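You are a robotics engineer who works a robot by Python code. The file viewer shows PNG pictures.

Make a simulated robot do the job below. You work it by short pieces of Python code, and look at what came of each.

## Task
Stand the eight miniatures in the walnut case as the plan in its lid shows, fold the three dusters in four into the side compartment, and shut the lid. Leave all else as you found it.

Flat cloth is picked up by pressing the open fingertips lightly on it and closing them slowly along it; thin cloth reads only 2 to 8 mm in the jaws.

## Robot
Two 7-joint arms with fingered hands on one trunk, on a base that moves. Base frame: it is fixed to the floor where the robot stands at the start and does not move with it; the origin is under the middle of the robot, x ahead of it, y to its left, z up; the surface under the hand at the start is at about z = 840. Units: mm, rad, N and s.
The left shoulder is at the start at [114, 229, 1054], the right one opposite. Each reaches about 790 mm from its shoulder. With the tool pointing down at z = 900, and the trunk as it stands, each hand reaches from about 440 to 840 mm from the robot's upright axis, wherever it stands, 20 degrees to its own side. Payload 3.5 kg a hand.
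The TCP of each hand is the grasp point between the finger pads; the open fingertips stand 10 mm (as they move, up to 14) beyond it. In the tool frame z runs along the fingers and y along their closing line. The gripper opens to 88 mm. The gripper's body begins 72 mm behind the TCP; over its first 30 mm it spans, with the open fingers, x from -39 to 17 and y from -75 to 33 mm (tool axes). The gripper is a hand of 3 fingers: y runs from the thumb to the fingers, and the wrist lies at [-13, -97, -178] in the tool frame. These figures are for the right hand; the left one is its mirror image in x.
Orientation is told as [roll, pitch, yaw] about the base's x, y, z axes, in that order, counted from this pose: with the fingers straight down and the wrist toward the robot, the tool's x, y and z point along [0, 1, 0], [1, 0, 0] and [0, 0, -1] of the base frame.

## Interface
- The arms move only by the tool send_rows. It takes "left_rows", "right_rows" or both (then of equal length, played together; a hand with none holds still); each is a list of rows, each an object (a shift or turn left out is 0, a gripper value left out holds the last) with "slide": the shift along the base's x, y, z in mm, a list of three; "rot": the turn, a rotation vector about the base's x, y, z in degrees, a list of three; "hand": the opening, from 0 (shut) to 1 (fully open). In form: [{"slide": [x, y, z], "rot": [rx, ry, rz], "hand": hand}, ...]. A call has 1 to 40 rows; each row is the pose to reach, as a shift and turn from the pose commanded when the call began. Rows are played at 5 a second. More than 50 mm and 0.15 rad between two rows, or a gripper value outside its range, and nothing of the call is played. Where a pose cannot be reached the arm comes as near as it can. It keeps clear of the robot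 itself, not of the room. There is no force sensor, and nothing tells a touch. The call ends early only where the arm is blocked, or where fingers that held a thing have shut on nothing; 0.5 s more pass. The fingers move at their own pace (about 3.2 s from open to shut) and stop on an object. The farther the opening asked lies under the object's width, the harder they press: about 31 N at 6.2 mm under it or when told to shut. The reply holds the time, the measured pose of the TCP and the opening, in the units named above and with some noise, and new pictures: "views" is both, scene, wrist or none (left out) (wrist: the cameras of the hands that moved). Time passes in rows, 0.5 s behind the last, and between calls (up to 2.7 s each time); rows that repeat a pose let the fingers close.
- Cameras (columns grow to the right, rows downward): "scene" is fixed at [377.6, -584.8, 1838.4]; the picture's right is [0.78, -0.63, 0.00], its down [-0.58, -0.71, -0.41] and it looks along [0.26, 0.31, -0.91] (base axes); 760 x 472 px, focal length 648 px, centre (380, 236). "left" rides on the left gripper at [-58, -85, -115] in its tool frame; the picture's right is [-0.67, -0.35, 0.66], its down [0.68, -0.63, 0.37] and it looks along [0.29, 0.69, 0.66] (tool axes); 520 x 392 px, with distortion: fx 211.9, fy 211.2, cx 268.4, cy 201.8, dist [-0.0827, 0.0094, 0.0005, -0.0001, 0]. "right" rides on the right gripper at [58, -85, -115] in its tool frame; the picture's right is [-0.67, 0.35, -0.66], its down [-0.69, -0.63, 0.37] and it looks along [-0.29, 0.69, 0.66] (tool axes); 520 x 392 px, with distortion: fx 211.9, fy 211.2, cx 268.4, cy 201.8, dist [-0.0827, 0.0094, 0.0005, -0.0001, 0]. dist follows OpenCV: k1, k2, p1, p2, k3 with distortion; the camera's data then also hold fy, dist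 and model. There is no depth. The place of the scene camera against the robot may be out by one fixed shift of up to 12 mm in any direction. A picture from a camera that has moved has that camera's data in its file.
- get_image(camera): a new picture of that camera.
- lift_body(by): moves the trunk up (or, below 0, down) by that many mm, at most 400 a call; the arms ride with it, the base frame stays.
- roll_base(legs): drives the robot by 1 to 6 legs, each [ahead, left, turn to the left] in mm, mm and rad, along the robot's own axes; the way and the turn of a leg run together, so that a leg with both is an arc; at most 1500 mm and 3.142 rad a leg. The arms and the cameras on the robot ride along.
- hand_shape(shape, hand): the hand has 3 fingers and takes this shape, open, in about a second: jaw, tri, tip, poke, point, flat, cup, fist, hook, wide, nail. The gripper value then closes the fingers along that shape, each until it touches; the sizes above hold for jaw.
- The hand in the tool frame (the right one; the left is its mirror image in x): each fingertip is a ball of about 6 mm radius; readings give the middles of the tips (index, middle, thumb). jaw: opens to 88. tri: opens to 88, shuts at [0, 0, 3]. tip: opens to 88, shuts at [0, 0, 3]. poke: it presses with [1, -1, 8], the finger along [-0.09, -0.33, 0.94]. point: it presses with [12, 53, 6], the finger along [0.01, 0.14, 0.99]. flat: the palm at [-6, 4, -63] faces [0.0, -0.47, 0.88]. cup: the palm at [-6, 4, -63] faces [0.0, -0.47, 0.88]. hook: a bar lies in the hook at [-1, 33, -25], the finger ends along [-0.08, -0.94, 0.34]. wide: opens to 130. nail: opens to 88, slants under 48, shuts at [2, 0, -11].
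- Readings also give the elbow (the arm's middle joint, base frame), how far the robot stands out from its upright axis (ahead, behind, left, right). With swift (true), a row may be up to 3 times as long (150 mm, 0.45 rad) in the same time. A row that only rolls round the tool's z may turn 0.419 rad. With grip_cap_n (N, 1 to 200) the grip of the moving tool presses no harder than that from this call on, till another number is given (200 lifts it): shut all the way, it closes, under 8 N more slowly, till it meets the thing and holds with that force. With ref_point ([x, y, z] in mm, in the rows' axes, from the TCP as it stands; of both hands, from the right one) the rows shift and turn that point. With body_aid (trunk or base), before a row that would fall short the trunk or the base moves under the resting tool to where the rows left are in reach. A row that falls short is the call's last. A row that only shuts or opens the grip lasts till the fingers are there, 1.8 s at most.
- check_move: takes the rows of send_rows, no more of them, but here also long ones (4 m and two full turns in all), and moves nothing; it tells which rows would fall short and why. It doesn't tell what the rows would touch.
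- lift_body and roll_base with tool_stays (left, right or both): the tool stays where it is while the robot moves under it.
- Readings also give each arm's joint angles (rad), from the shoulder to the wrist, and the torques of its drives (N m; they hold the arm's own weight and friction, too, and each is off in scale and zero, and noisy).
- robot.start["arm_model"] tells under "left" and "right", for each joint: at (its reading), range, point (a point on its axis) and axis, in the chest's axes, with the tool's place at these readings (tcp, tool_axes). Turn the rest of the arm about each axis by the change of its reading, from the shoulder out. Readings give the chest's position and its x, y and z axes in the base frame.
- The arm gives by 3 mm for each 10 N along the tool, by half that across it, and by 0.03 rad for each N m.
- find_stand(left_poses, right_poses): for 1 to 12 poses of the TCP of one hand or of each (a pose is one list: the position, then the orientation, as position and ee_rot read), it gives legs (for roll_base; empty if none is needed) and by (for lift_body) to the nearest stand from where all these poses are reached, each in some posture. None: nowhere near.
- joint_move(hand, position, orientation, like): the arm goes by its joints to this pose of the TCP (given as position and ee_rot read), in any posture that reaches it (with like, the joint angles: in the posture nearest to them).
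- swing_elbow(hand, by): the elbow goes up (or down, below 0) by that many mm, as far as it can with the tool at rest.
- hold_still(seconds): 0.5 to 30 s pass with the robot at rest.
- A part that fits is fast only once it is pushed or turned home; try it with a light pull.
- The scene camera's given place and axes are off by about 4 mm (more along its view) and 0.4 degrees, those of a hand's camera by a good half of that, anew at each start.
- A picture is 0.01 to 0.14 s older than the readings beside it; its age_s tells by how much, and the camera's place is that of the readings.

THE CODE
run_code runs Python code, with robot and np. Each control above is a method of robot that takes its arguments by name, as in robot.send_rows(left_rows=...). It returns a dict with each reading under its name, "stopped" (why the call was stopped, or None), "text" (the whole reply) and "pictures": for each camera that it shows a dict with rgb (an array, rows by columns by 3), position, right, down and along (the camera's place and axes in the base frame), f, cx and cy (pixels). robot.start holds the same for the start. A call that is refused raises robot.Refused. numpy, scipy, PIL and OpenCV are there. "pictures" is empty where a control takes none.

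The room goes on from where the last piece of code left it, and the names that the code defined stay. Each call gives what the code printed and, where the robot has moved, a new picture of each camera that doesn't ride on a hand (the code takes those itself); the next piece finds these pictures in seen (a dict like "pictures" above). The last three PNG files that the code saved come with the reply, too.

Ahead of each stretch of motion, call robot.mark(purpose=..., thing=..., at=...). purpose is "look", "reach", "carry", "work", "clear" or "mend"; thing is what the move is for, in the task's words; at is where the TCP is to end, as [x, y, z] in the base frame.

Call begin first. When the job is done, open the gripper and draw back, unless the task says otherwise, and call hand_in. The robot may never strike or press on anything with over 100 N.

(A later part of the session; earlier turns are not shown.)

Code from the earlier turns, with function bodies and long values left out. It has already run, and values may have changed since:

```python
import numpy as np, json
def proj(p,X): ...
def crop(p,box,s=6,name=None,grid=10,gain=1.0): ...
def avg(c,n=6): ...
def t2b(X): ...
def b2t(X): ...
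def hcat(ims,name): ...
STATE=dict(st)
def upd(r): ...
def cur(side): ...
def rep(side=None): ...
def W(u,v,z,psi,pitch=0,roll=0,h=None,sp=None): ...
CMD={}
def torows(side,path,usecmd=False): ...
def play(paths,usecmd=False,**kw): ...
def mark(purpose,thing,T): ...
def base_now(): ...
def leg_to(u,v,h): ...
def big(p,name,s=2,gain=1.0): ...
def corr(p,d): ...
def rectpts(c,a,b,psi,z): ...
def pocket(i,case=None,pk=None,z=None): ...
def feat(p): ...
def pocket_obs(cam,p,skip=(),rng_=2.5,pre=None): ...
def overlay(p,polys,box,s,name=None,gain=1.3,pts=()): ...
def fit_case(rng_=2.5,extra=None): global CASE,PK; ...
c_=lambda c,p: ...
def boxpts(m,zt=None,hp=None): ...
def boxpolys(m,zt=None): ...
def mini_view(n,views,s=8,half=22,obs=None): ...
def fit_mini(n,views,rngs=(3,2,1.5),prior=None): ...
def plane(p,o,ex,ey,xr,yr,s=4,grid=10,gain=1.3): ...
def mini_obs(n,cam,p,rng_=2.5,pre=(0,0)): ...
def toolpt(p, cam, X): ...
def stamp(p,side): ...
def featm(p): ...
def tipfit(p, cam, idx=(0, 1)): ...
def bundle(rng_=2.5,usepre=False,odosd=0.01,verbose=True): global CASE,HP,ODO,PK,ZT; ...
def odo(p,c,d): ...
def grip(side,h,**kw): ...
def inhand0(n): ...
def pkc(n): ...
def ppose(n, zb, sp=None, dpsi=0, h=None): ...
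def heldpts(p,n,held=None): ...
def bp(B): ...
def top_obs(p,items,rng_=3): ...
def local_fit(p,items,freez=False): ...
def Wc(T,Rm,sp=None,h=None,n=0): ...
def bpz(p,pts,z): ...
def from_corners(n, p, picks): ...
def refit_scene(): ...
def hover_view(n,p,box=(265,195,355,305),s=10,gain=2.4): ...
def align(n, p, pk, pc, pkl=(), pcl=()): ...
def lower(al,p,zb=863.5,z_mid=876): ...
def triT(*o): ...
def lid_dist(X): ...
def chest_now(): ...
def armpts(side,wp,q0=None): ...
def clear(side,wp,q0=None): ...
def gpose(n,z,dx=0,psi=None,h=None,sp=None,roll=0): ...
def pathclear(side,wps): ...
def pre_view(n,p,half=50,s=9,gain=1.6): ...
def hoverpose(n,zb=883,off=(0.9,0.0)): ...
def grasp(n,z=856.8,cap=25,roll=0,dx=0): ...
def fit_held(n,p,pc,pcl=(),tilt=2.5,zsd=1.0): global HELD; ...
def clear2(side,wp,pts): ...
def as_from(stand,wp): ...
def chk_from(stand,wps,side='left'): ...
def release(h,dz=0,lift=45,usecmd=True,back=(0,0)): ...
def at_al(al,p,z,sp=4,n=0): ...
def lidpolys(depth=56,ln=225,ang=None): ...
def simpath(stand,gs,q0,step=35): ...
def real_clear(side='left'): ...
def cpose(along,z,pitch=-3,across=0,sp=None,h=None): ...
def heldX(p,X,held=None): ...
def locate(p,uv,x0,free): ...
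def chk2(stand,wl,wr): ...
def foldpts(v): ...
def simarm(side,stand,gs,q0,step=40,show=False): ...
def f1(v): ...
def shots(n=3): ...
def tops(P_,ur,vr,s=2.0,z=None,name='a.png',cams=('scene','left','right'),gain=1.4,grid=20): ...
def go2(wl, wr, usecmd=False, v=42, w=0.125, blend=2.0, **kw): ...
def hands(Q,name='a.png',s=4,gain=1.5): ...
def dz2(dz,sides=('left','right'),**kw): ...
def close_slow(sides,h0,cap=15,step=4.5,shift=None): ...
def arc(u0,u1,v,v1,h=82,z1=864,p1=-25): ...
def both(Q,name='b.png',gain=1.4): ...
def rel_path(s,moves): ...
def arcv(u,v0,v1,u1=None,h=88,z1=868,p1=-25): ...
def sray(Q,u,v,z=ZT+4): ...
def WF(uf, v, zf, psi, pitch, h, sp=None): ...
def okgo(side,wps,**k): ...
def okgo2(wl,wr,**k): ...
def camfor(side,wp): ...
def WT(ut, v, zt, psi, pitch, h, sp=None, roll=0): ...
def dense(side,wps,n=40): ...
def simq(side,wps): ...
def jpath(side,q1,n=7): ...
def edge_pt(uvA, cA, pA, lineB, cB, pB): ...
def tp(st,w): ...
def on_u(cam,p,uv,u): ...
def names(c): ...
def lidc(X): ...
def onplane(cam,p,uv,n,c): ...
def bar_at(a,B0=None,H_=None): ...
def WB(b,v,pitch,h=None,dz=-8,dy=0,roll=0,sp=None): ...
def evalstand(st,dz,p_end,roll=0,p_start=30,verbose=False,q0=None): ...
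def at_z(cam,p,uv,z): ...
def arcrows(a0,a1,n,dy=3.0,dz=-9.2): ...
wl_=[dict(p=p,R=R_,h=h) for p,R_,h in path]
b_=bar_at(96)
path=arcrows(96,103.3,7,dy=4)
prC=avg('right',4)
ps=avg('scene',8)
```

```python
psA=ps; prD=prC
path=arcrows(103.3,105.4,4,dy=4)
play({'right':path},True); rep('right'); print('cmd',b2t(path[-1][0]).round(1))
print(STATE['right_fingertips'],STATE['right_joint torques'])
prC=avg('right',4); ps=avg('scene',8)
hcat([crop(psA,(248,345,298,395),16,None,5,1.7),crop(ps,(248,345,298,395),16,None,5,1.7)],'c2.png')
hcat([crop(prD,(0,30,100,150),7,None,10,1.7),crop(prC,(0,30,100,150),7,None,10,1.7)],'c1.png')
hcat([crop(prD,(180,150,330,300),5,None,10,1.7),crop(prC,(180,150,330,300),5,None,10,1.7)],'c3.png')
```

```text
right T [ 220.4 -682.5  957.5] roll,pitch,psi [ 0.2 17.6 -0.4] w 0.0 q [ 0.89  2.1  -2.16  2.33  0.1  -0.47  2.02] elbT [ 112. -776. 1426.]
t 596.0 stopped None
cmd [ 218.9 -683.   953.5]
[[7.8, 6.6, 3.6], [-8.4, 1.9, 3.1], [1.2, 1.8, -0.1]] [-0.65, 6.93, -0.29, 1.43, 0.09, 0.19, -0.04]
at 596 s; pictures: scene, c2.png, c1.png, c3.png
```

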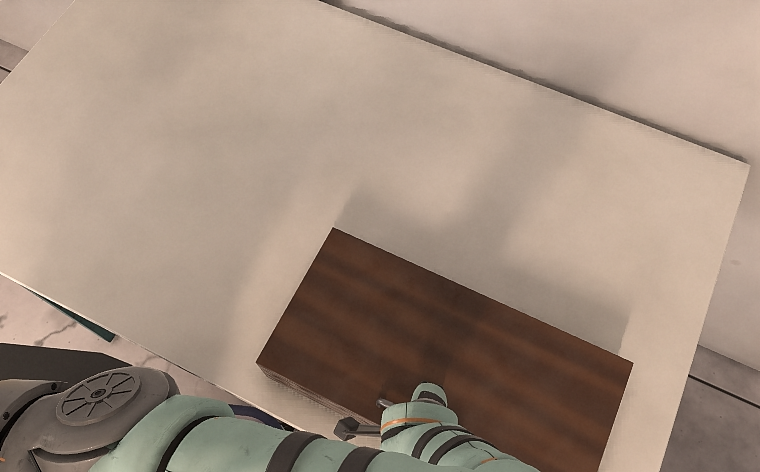

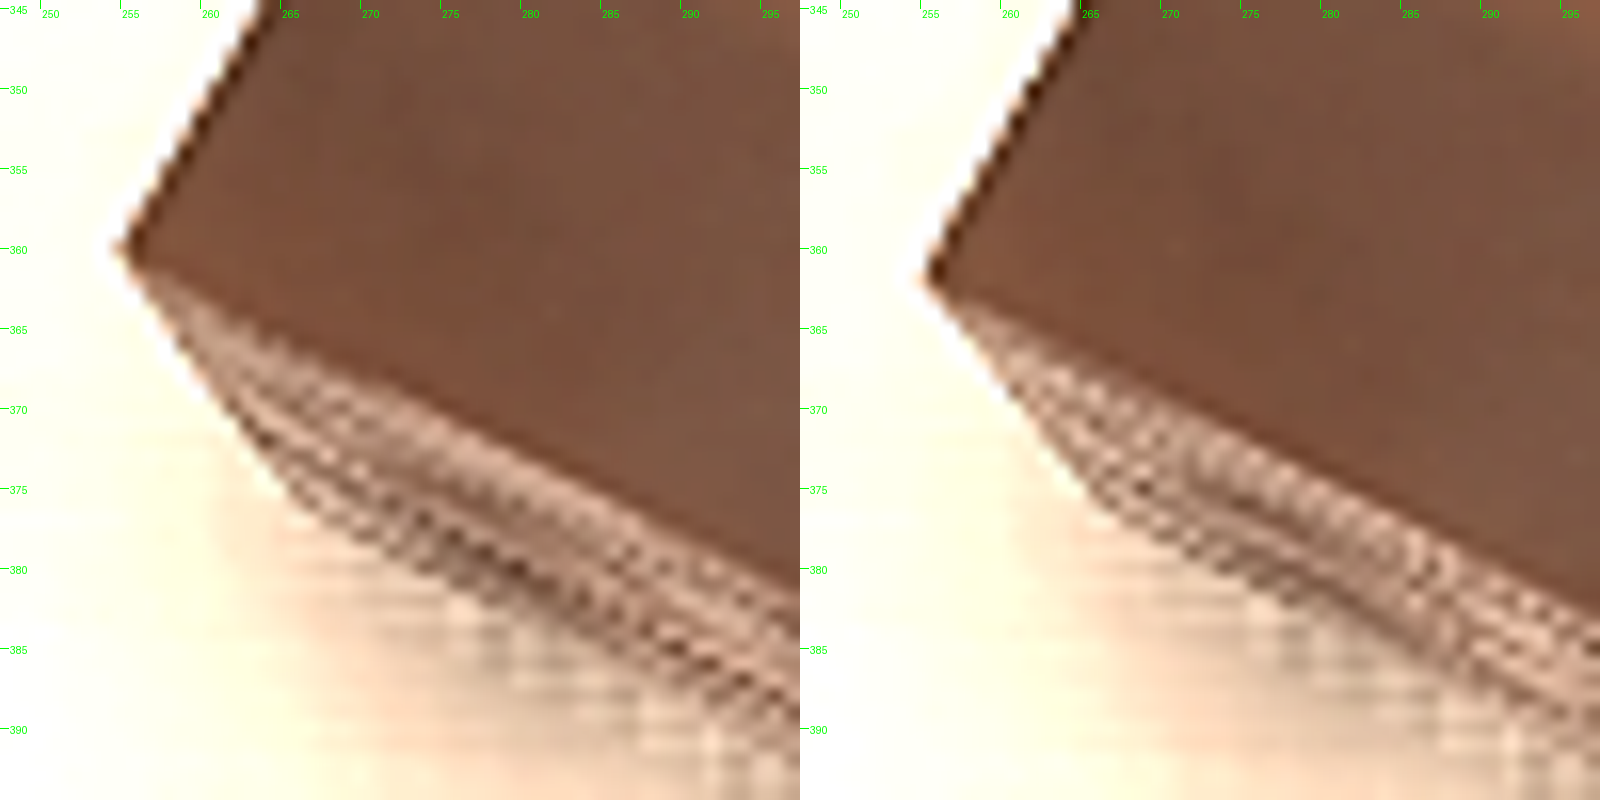

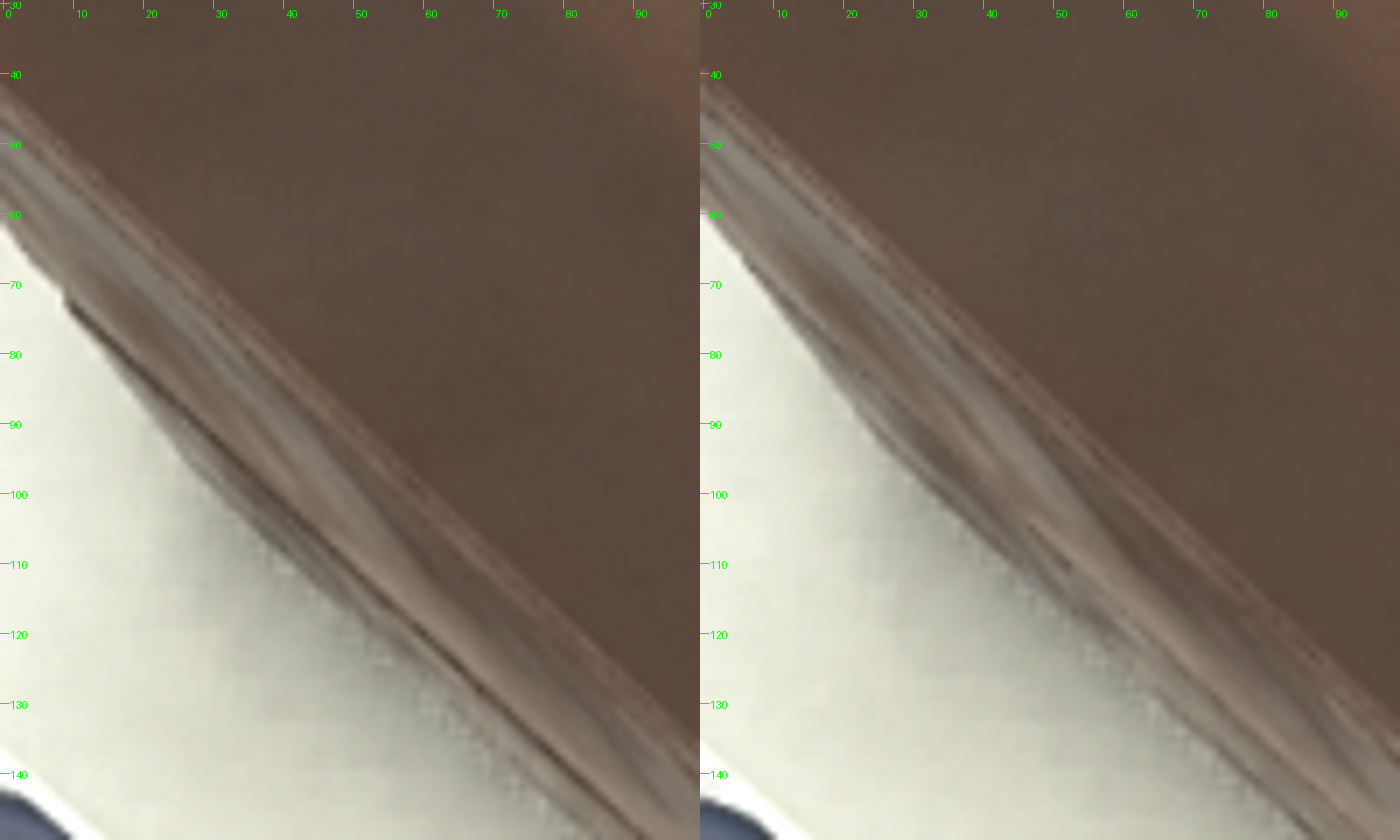

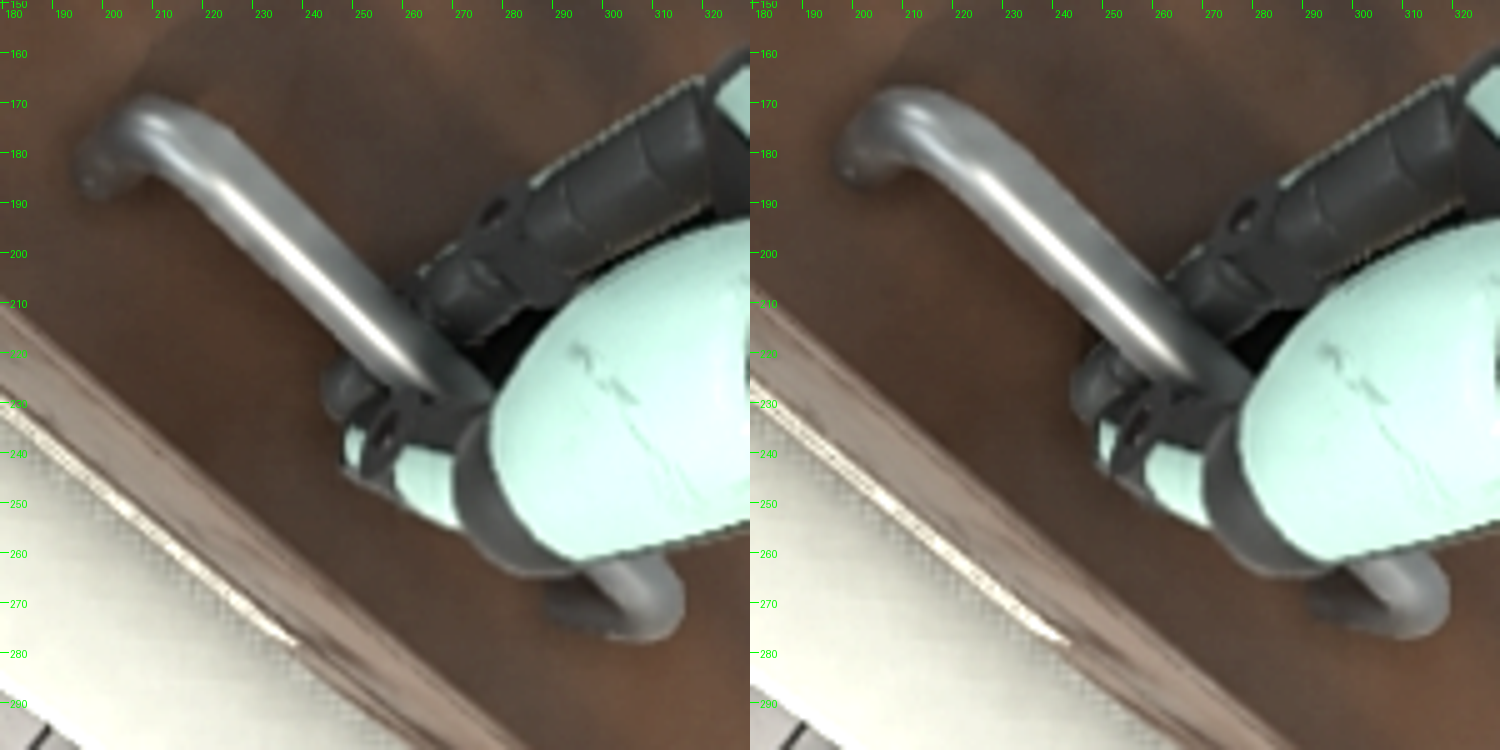

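```python
mark('clear','lid',(250,-683,1030))
tz=np.array([np.sin(np.radians(18)),0,np.cos(np.radians(18))]); ty=np.array([np.cos(np.radians(18)),0,-np.sin(np.radians(18))])
path=rel_path('right',[(tz*4,2,14),(tz*7+ty*2,5,34),(tz*22+ty*4,2,34),(tz*60+ty*4,3,50)])
print(chk2(None,None,[dict(p=p,R=R_,h=h) for p,R_,h in path]))
play({'right':path},True); rep('right'); print(STATE['right_fingertips'])
prC=avg('right',4); ps=avg('scene',8)
big(prC,'c1.png',2,1.5)
crop(ps,(248,345,298,395),16,'c2.png',5,1.7)
```

```text
ok
right T [ 241.2 -683.3 1009.2] roll,pitch,psi [ 0.  17.5 -0.2] w 47.9 q [ 0.67  2.25 -1.78  2.39  0.57 -0.38  1.59] elbT [  90. -761. 1467.]
t 600.3 stopped None
[[4.8, 30.9, 2.8], [-9.5, 31.3, 2.1], [0.0, -31.7, 2.9]]
at 600 s; pictures: scene, c1.png, c2.png
```

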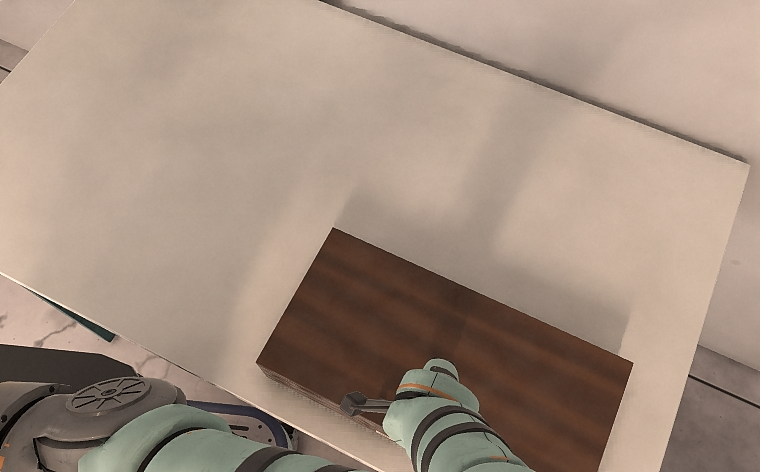

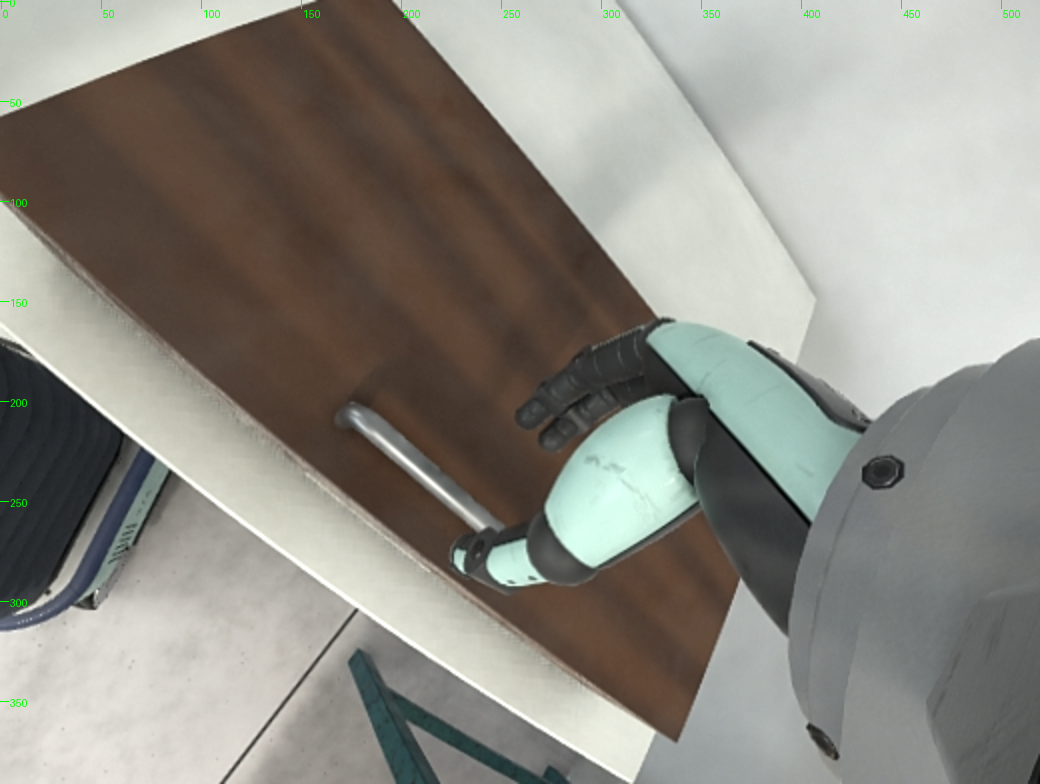

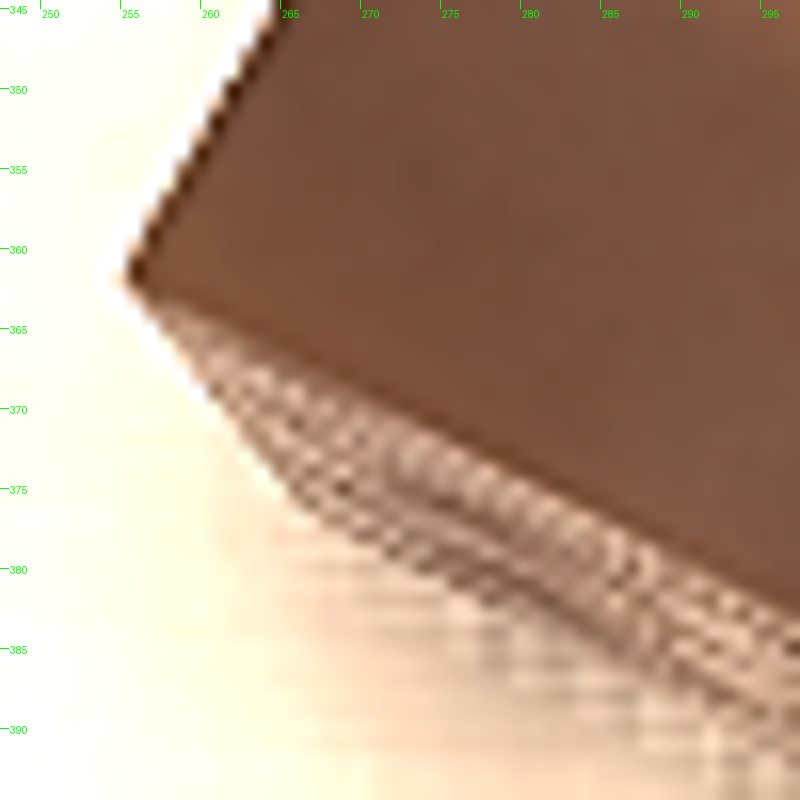

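```python
mark('clear','lid',(20,-683,1075))
wr=[W(275,-690,1075,0,8,h=88)]
print(chk2(None,None,dense('right',wr)))
p_l,R_l=cur('left')
okgo2([dict(p=p_l,R=R_l,h=88,sp=None)],wr,v=16)
u0_,v0_,h0_=base_now()
r=upd(robot.roll_base(legs=[leg_to(u0_-270,v0_,h0_)])); CMD.clear(); rep(); print(base_now())
prC=avg('right',8); ps=avg('scene',6)
big(prC,'c1.png',2,1.5)
crop(ps,(240,210,650,472),3,'c2.png',20,1.3)
```

```text
ok
left T [ 433.9   85.5 1310.4] roll,pitch,psi [ -0.3  -7.9 -14.6] w 85.9 q [ 1.38  1.   -0.78  1.44  1.88 -1.45  0.54] elbT [  67.  200. 1356.]
right T [ 274.5 -689.7 1074.7] roll,pitch,psi [-0.   8.   0.2] w 83.1 q [ 0.66  2.46 -1.66  2.44  0.59 -0.25  1.52] elbT [  47. -737. 1506.]
t 602.7 stopped None
left T [ 169.1   85.2 1308.1] roll,pitch,psi [ -0.3  -7.7 -14.6] w 85.9 q [ 1.38  1.   -0.79  1.44  1.88 -1.45  0.54] elbT [-204.  200. 1356.]
right T [   8.8 -689.8 1073. ] roll,pitch,psi [-0.   8.2  0.2] w 83.1 q [ 0.66  2.46 -1.66  2.44  0.59 -0.25  1.52] elbT [-222. -737. 1505.]
t 604.8 stopped None
(np.float64(-321.94338060262106), np.float64(-284.6062362039101), np.float64(19.97718691776962))
at 605 s; pictures: scene, c1.png, c2.png
```

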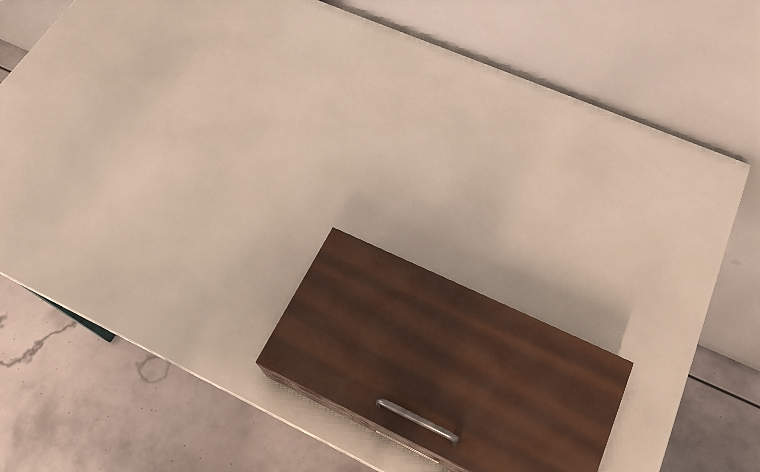

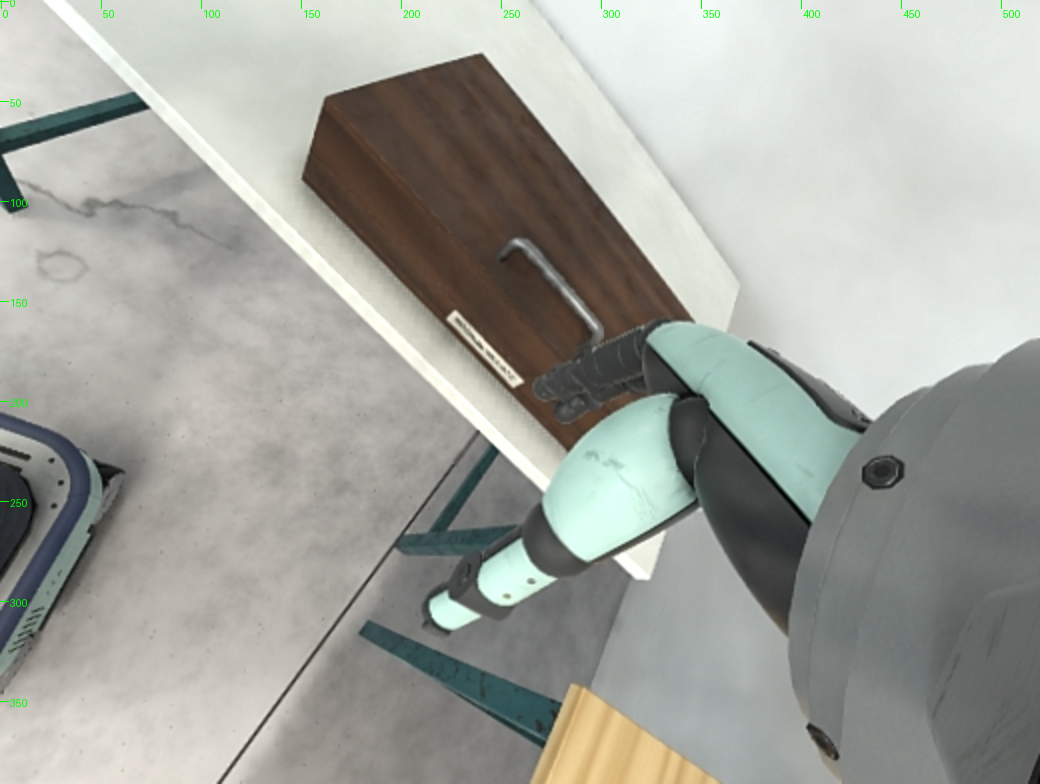

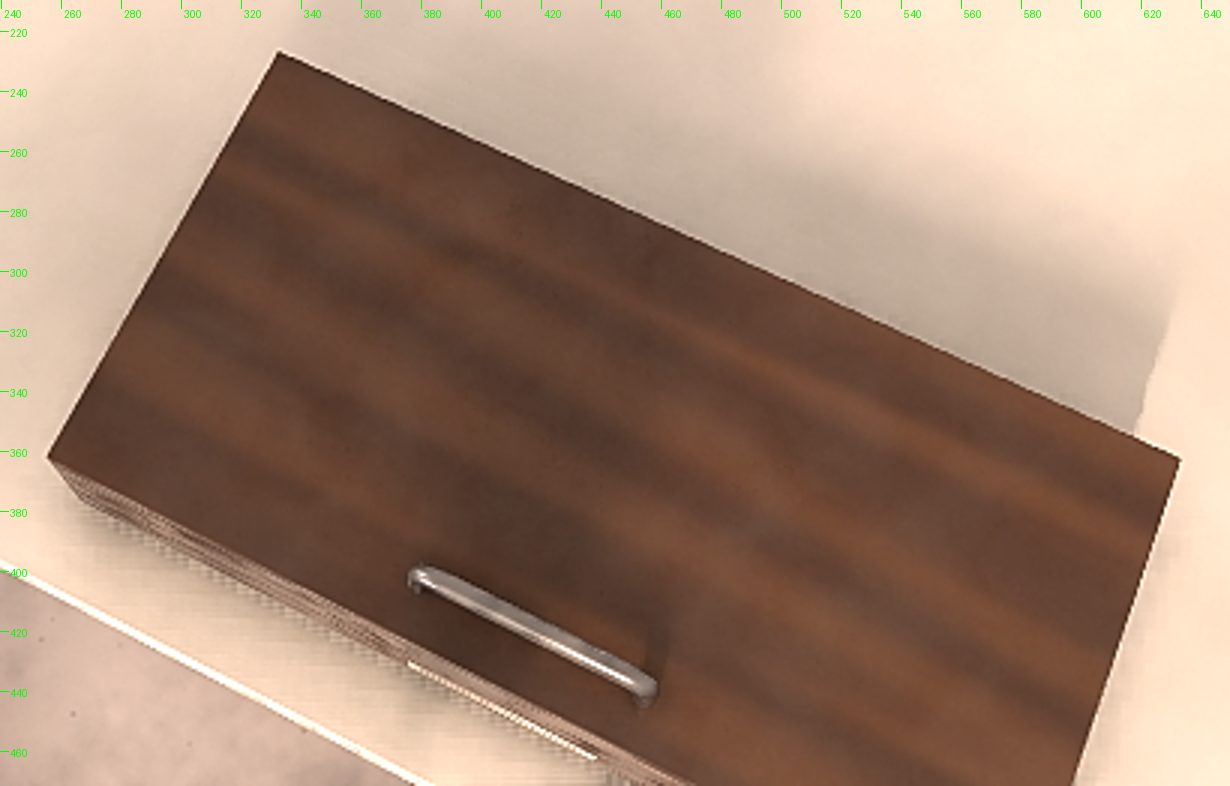

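Request:
hand_in()

```text
Handed in.
```

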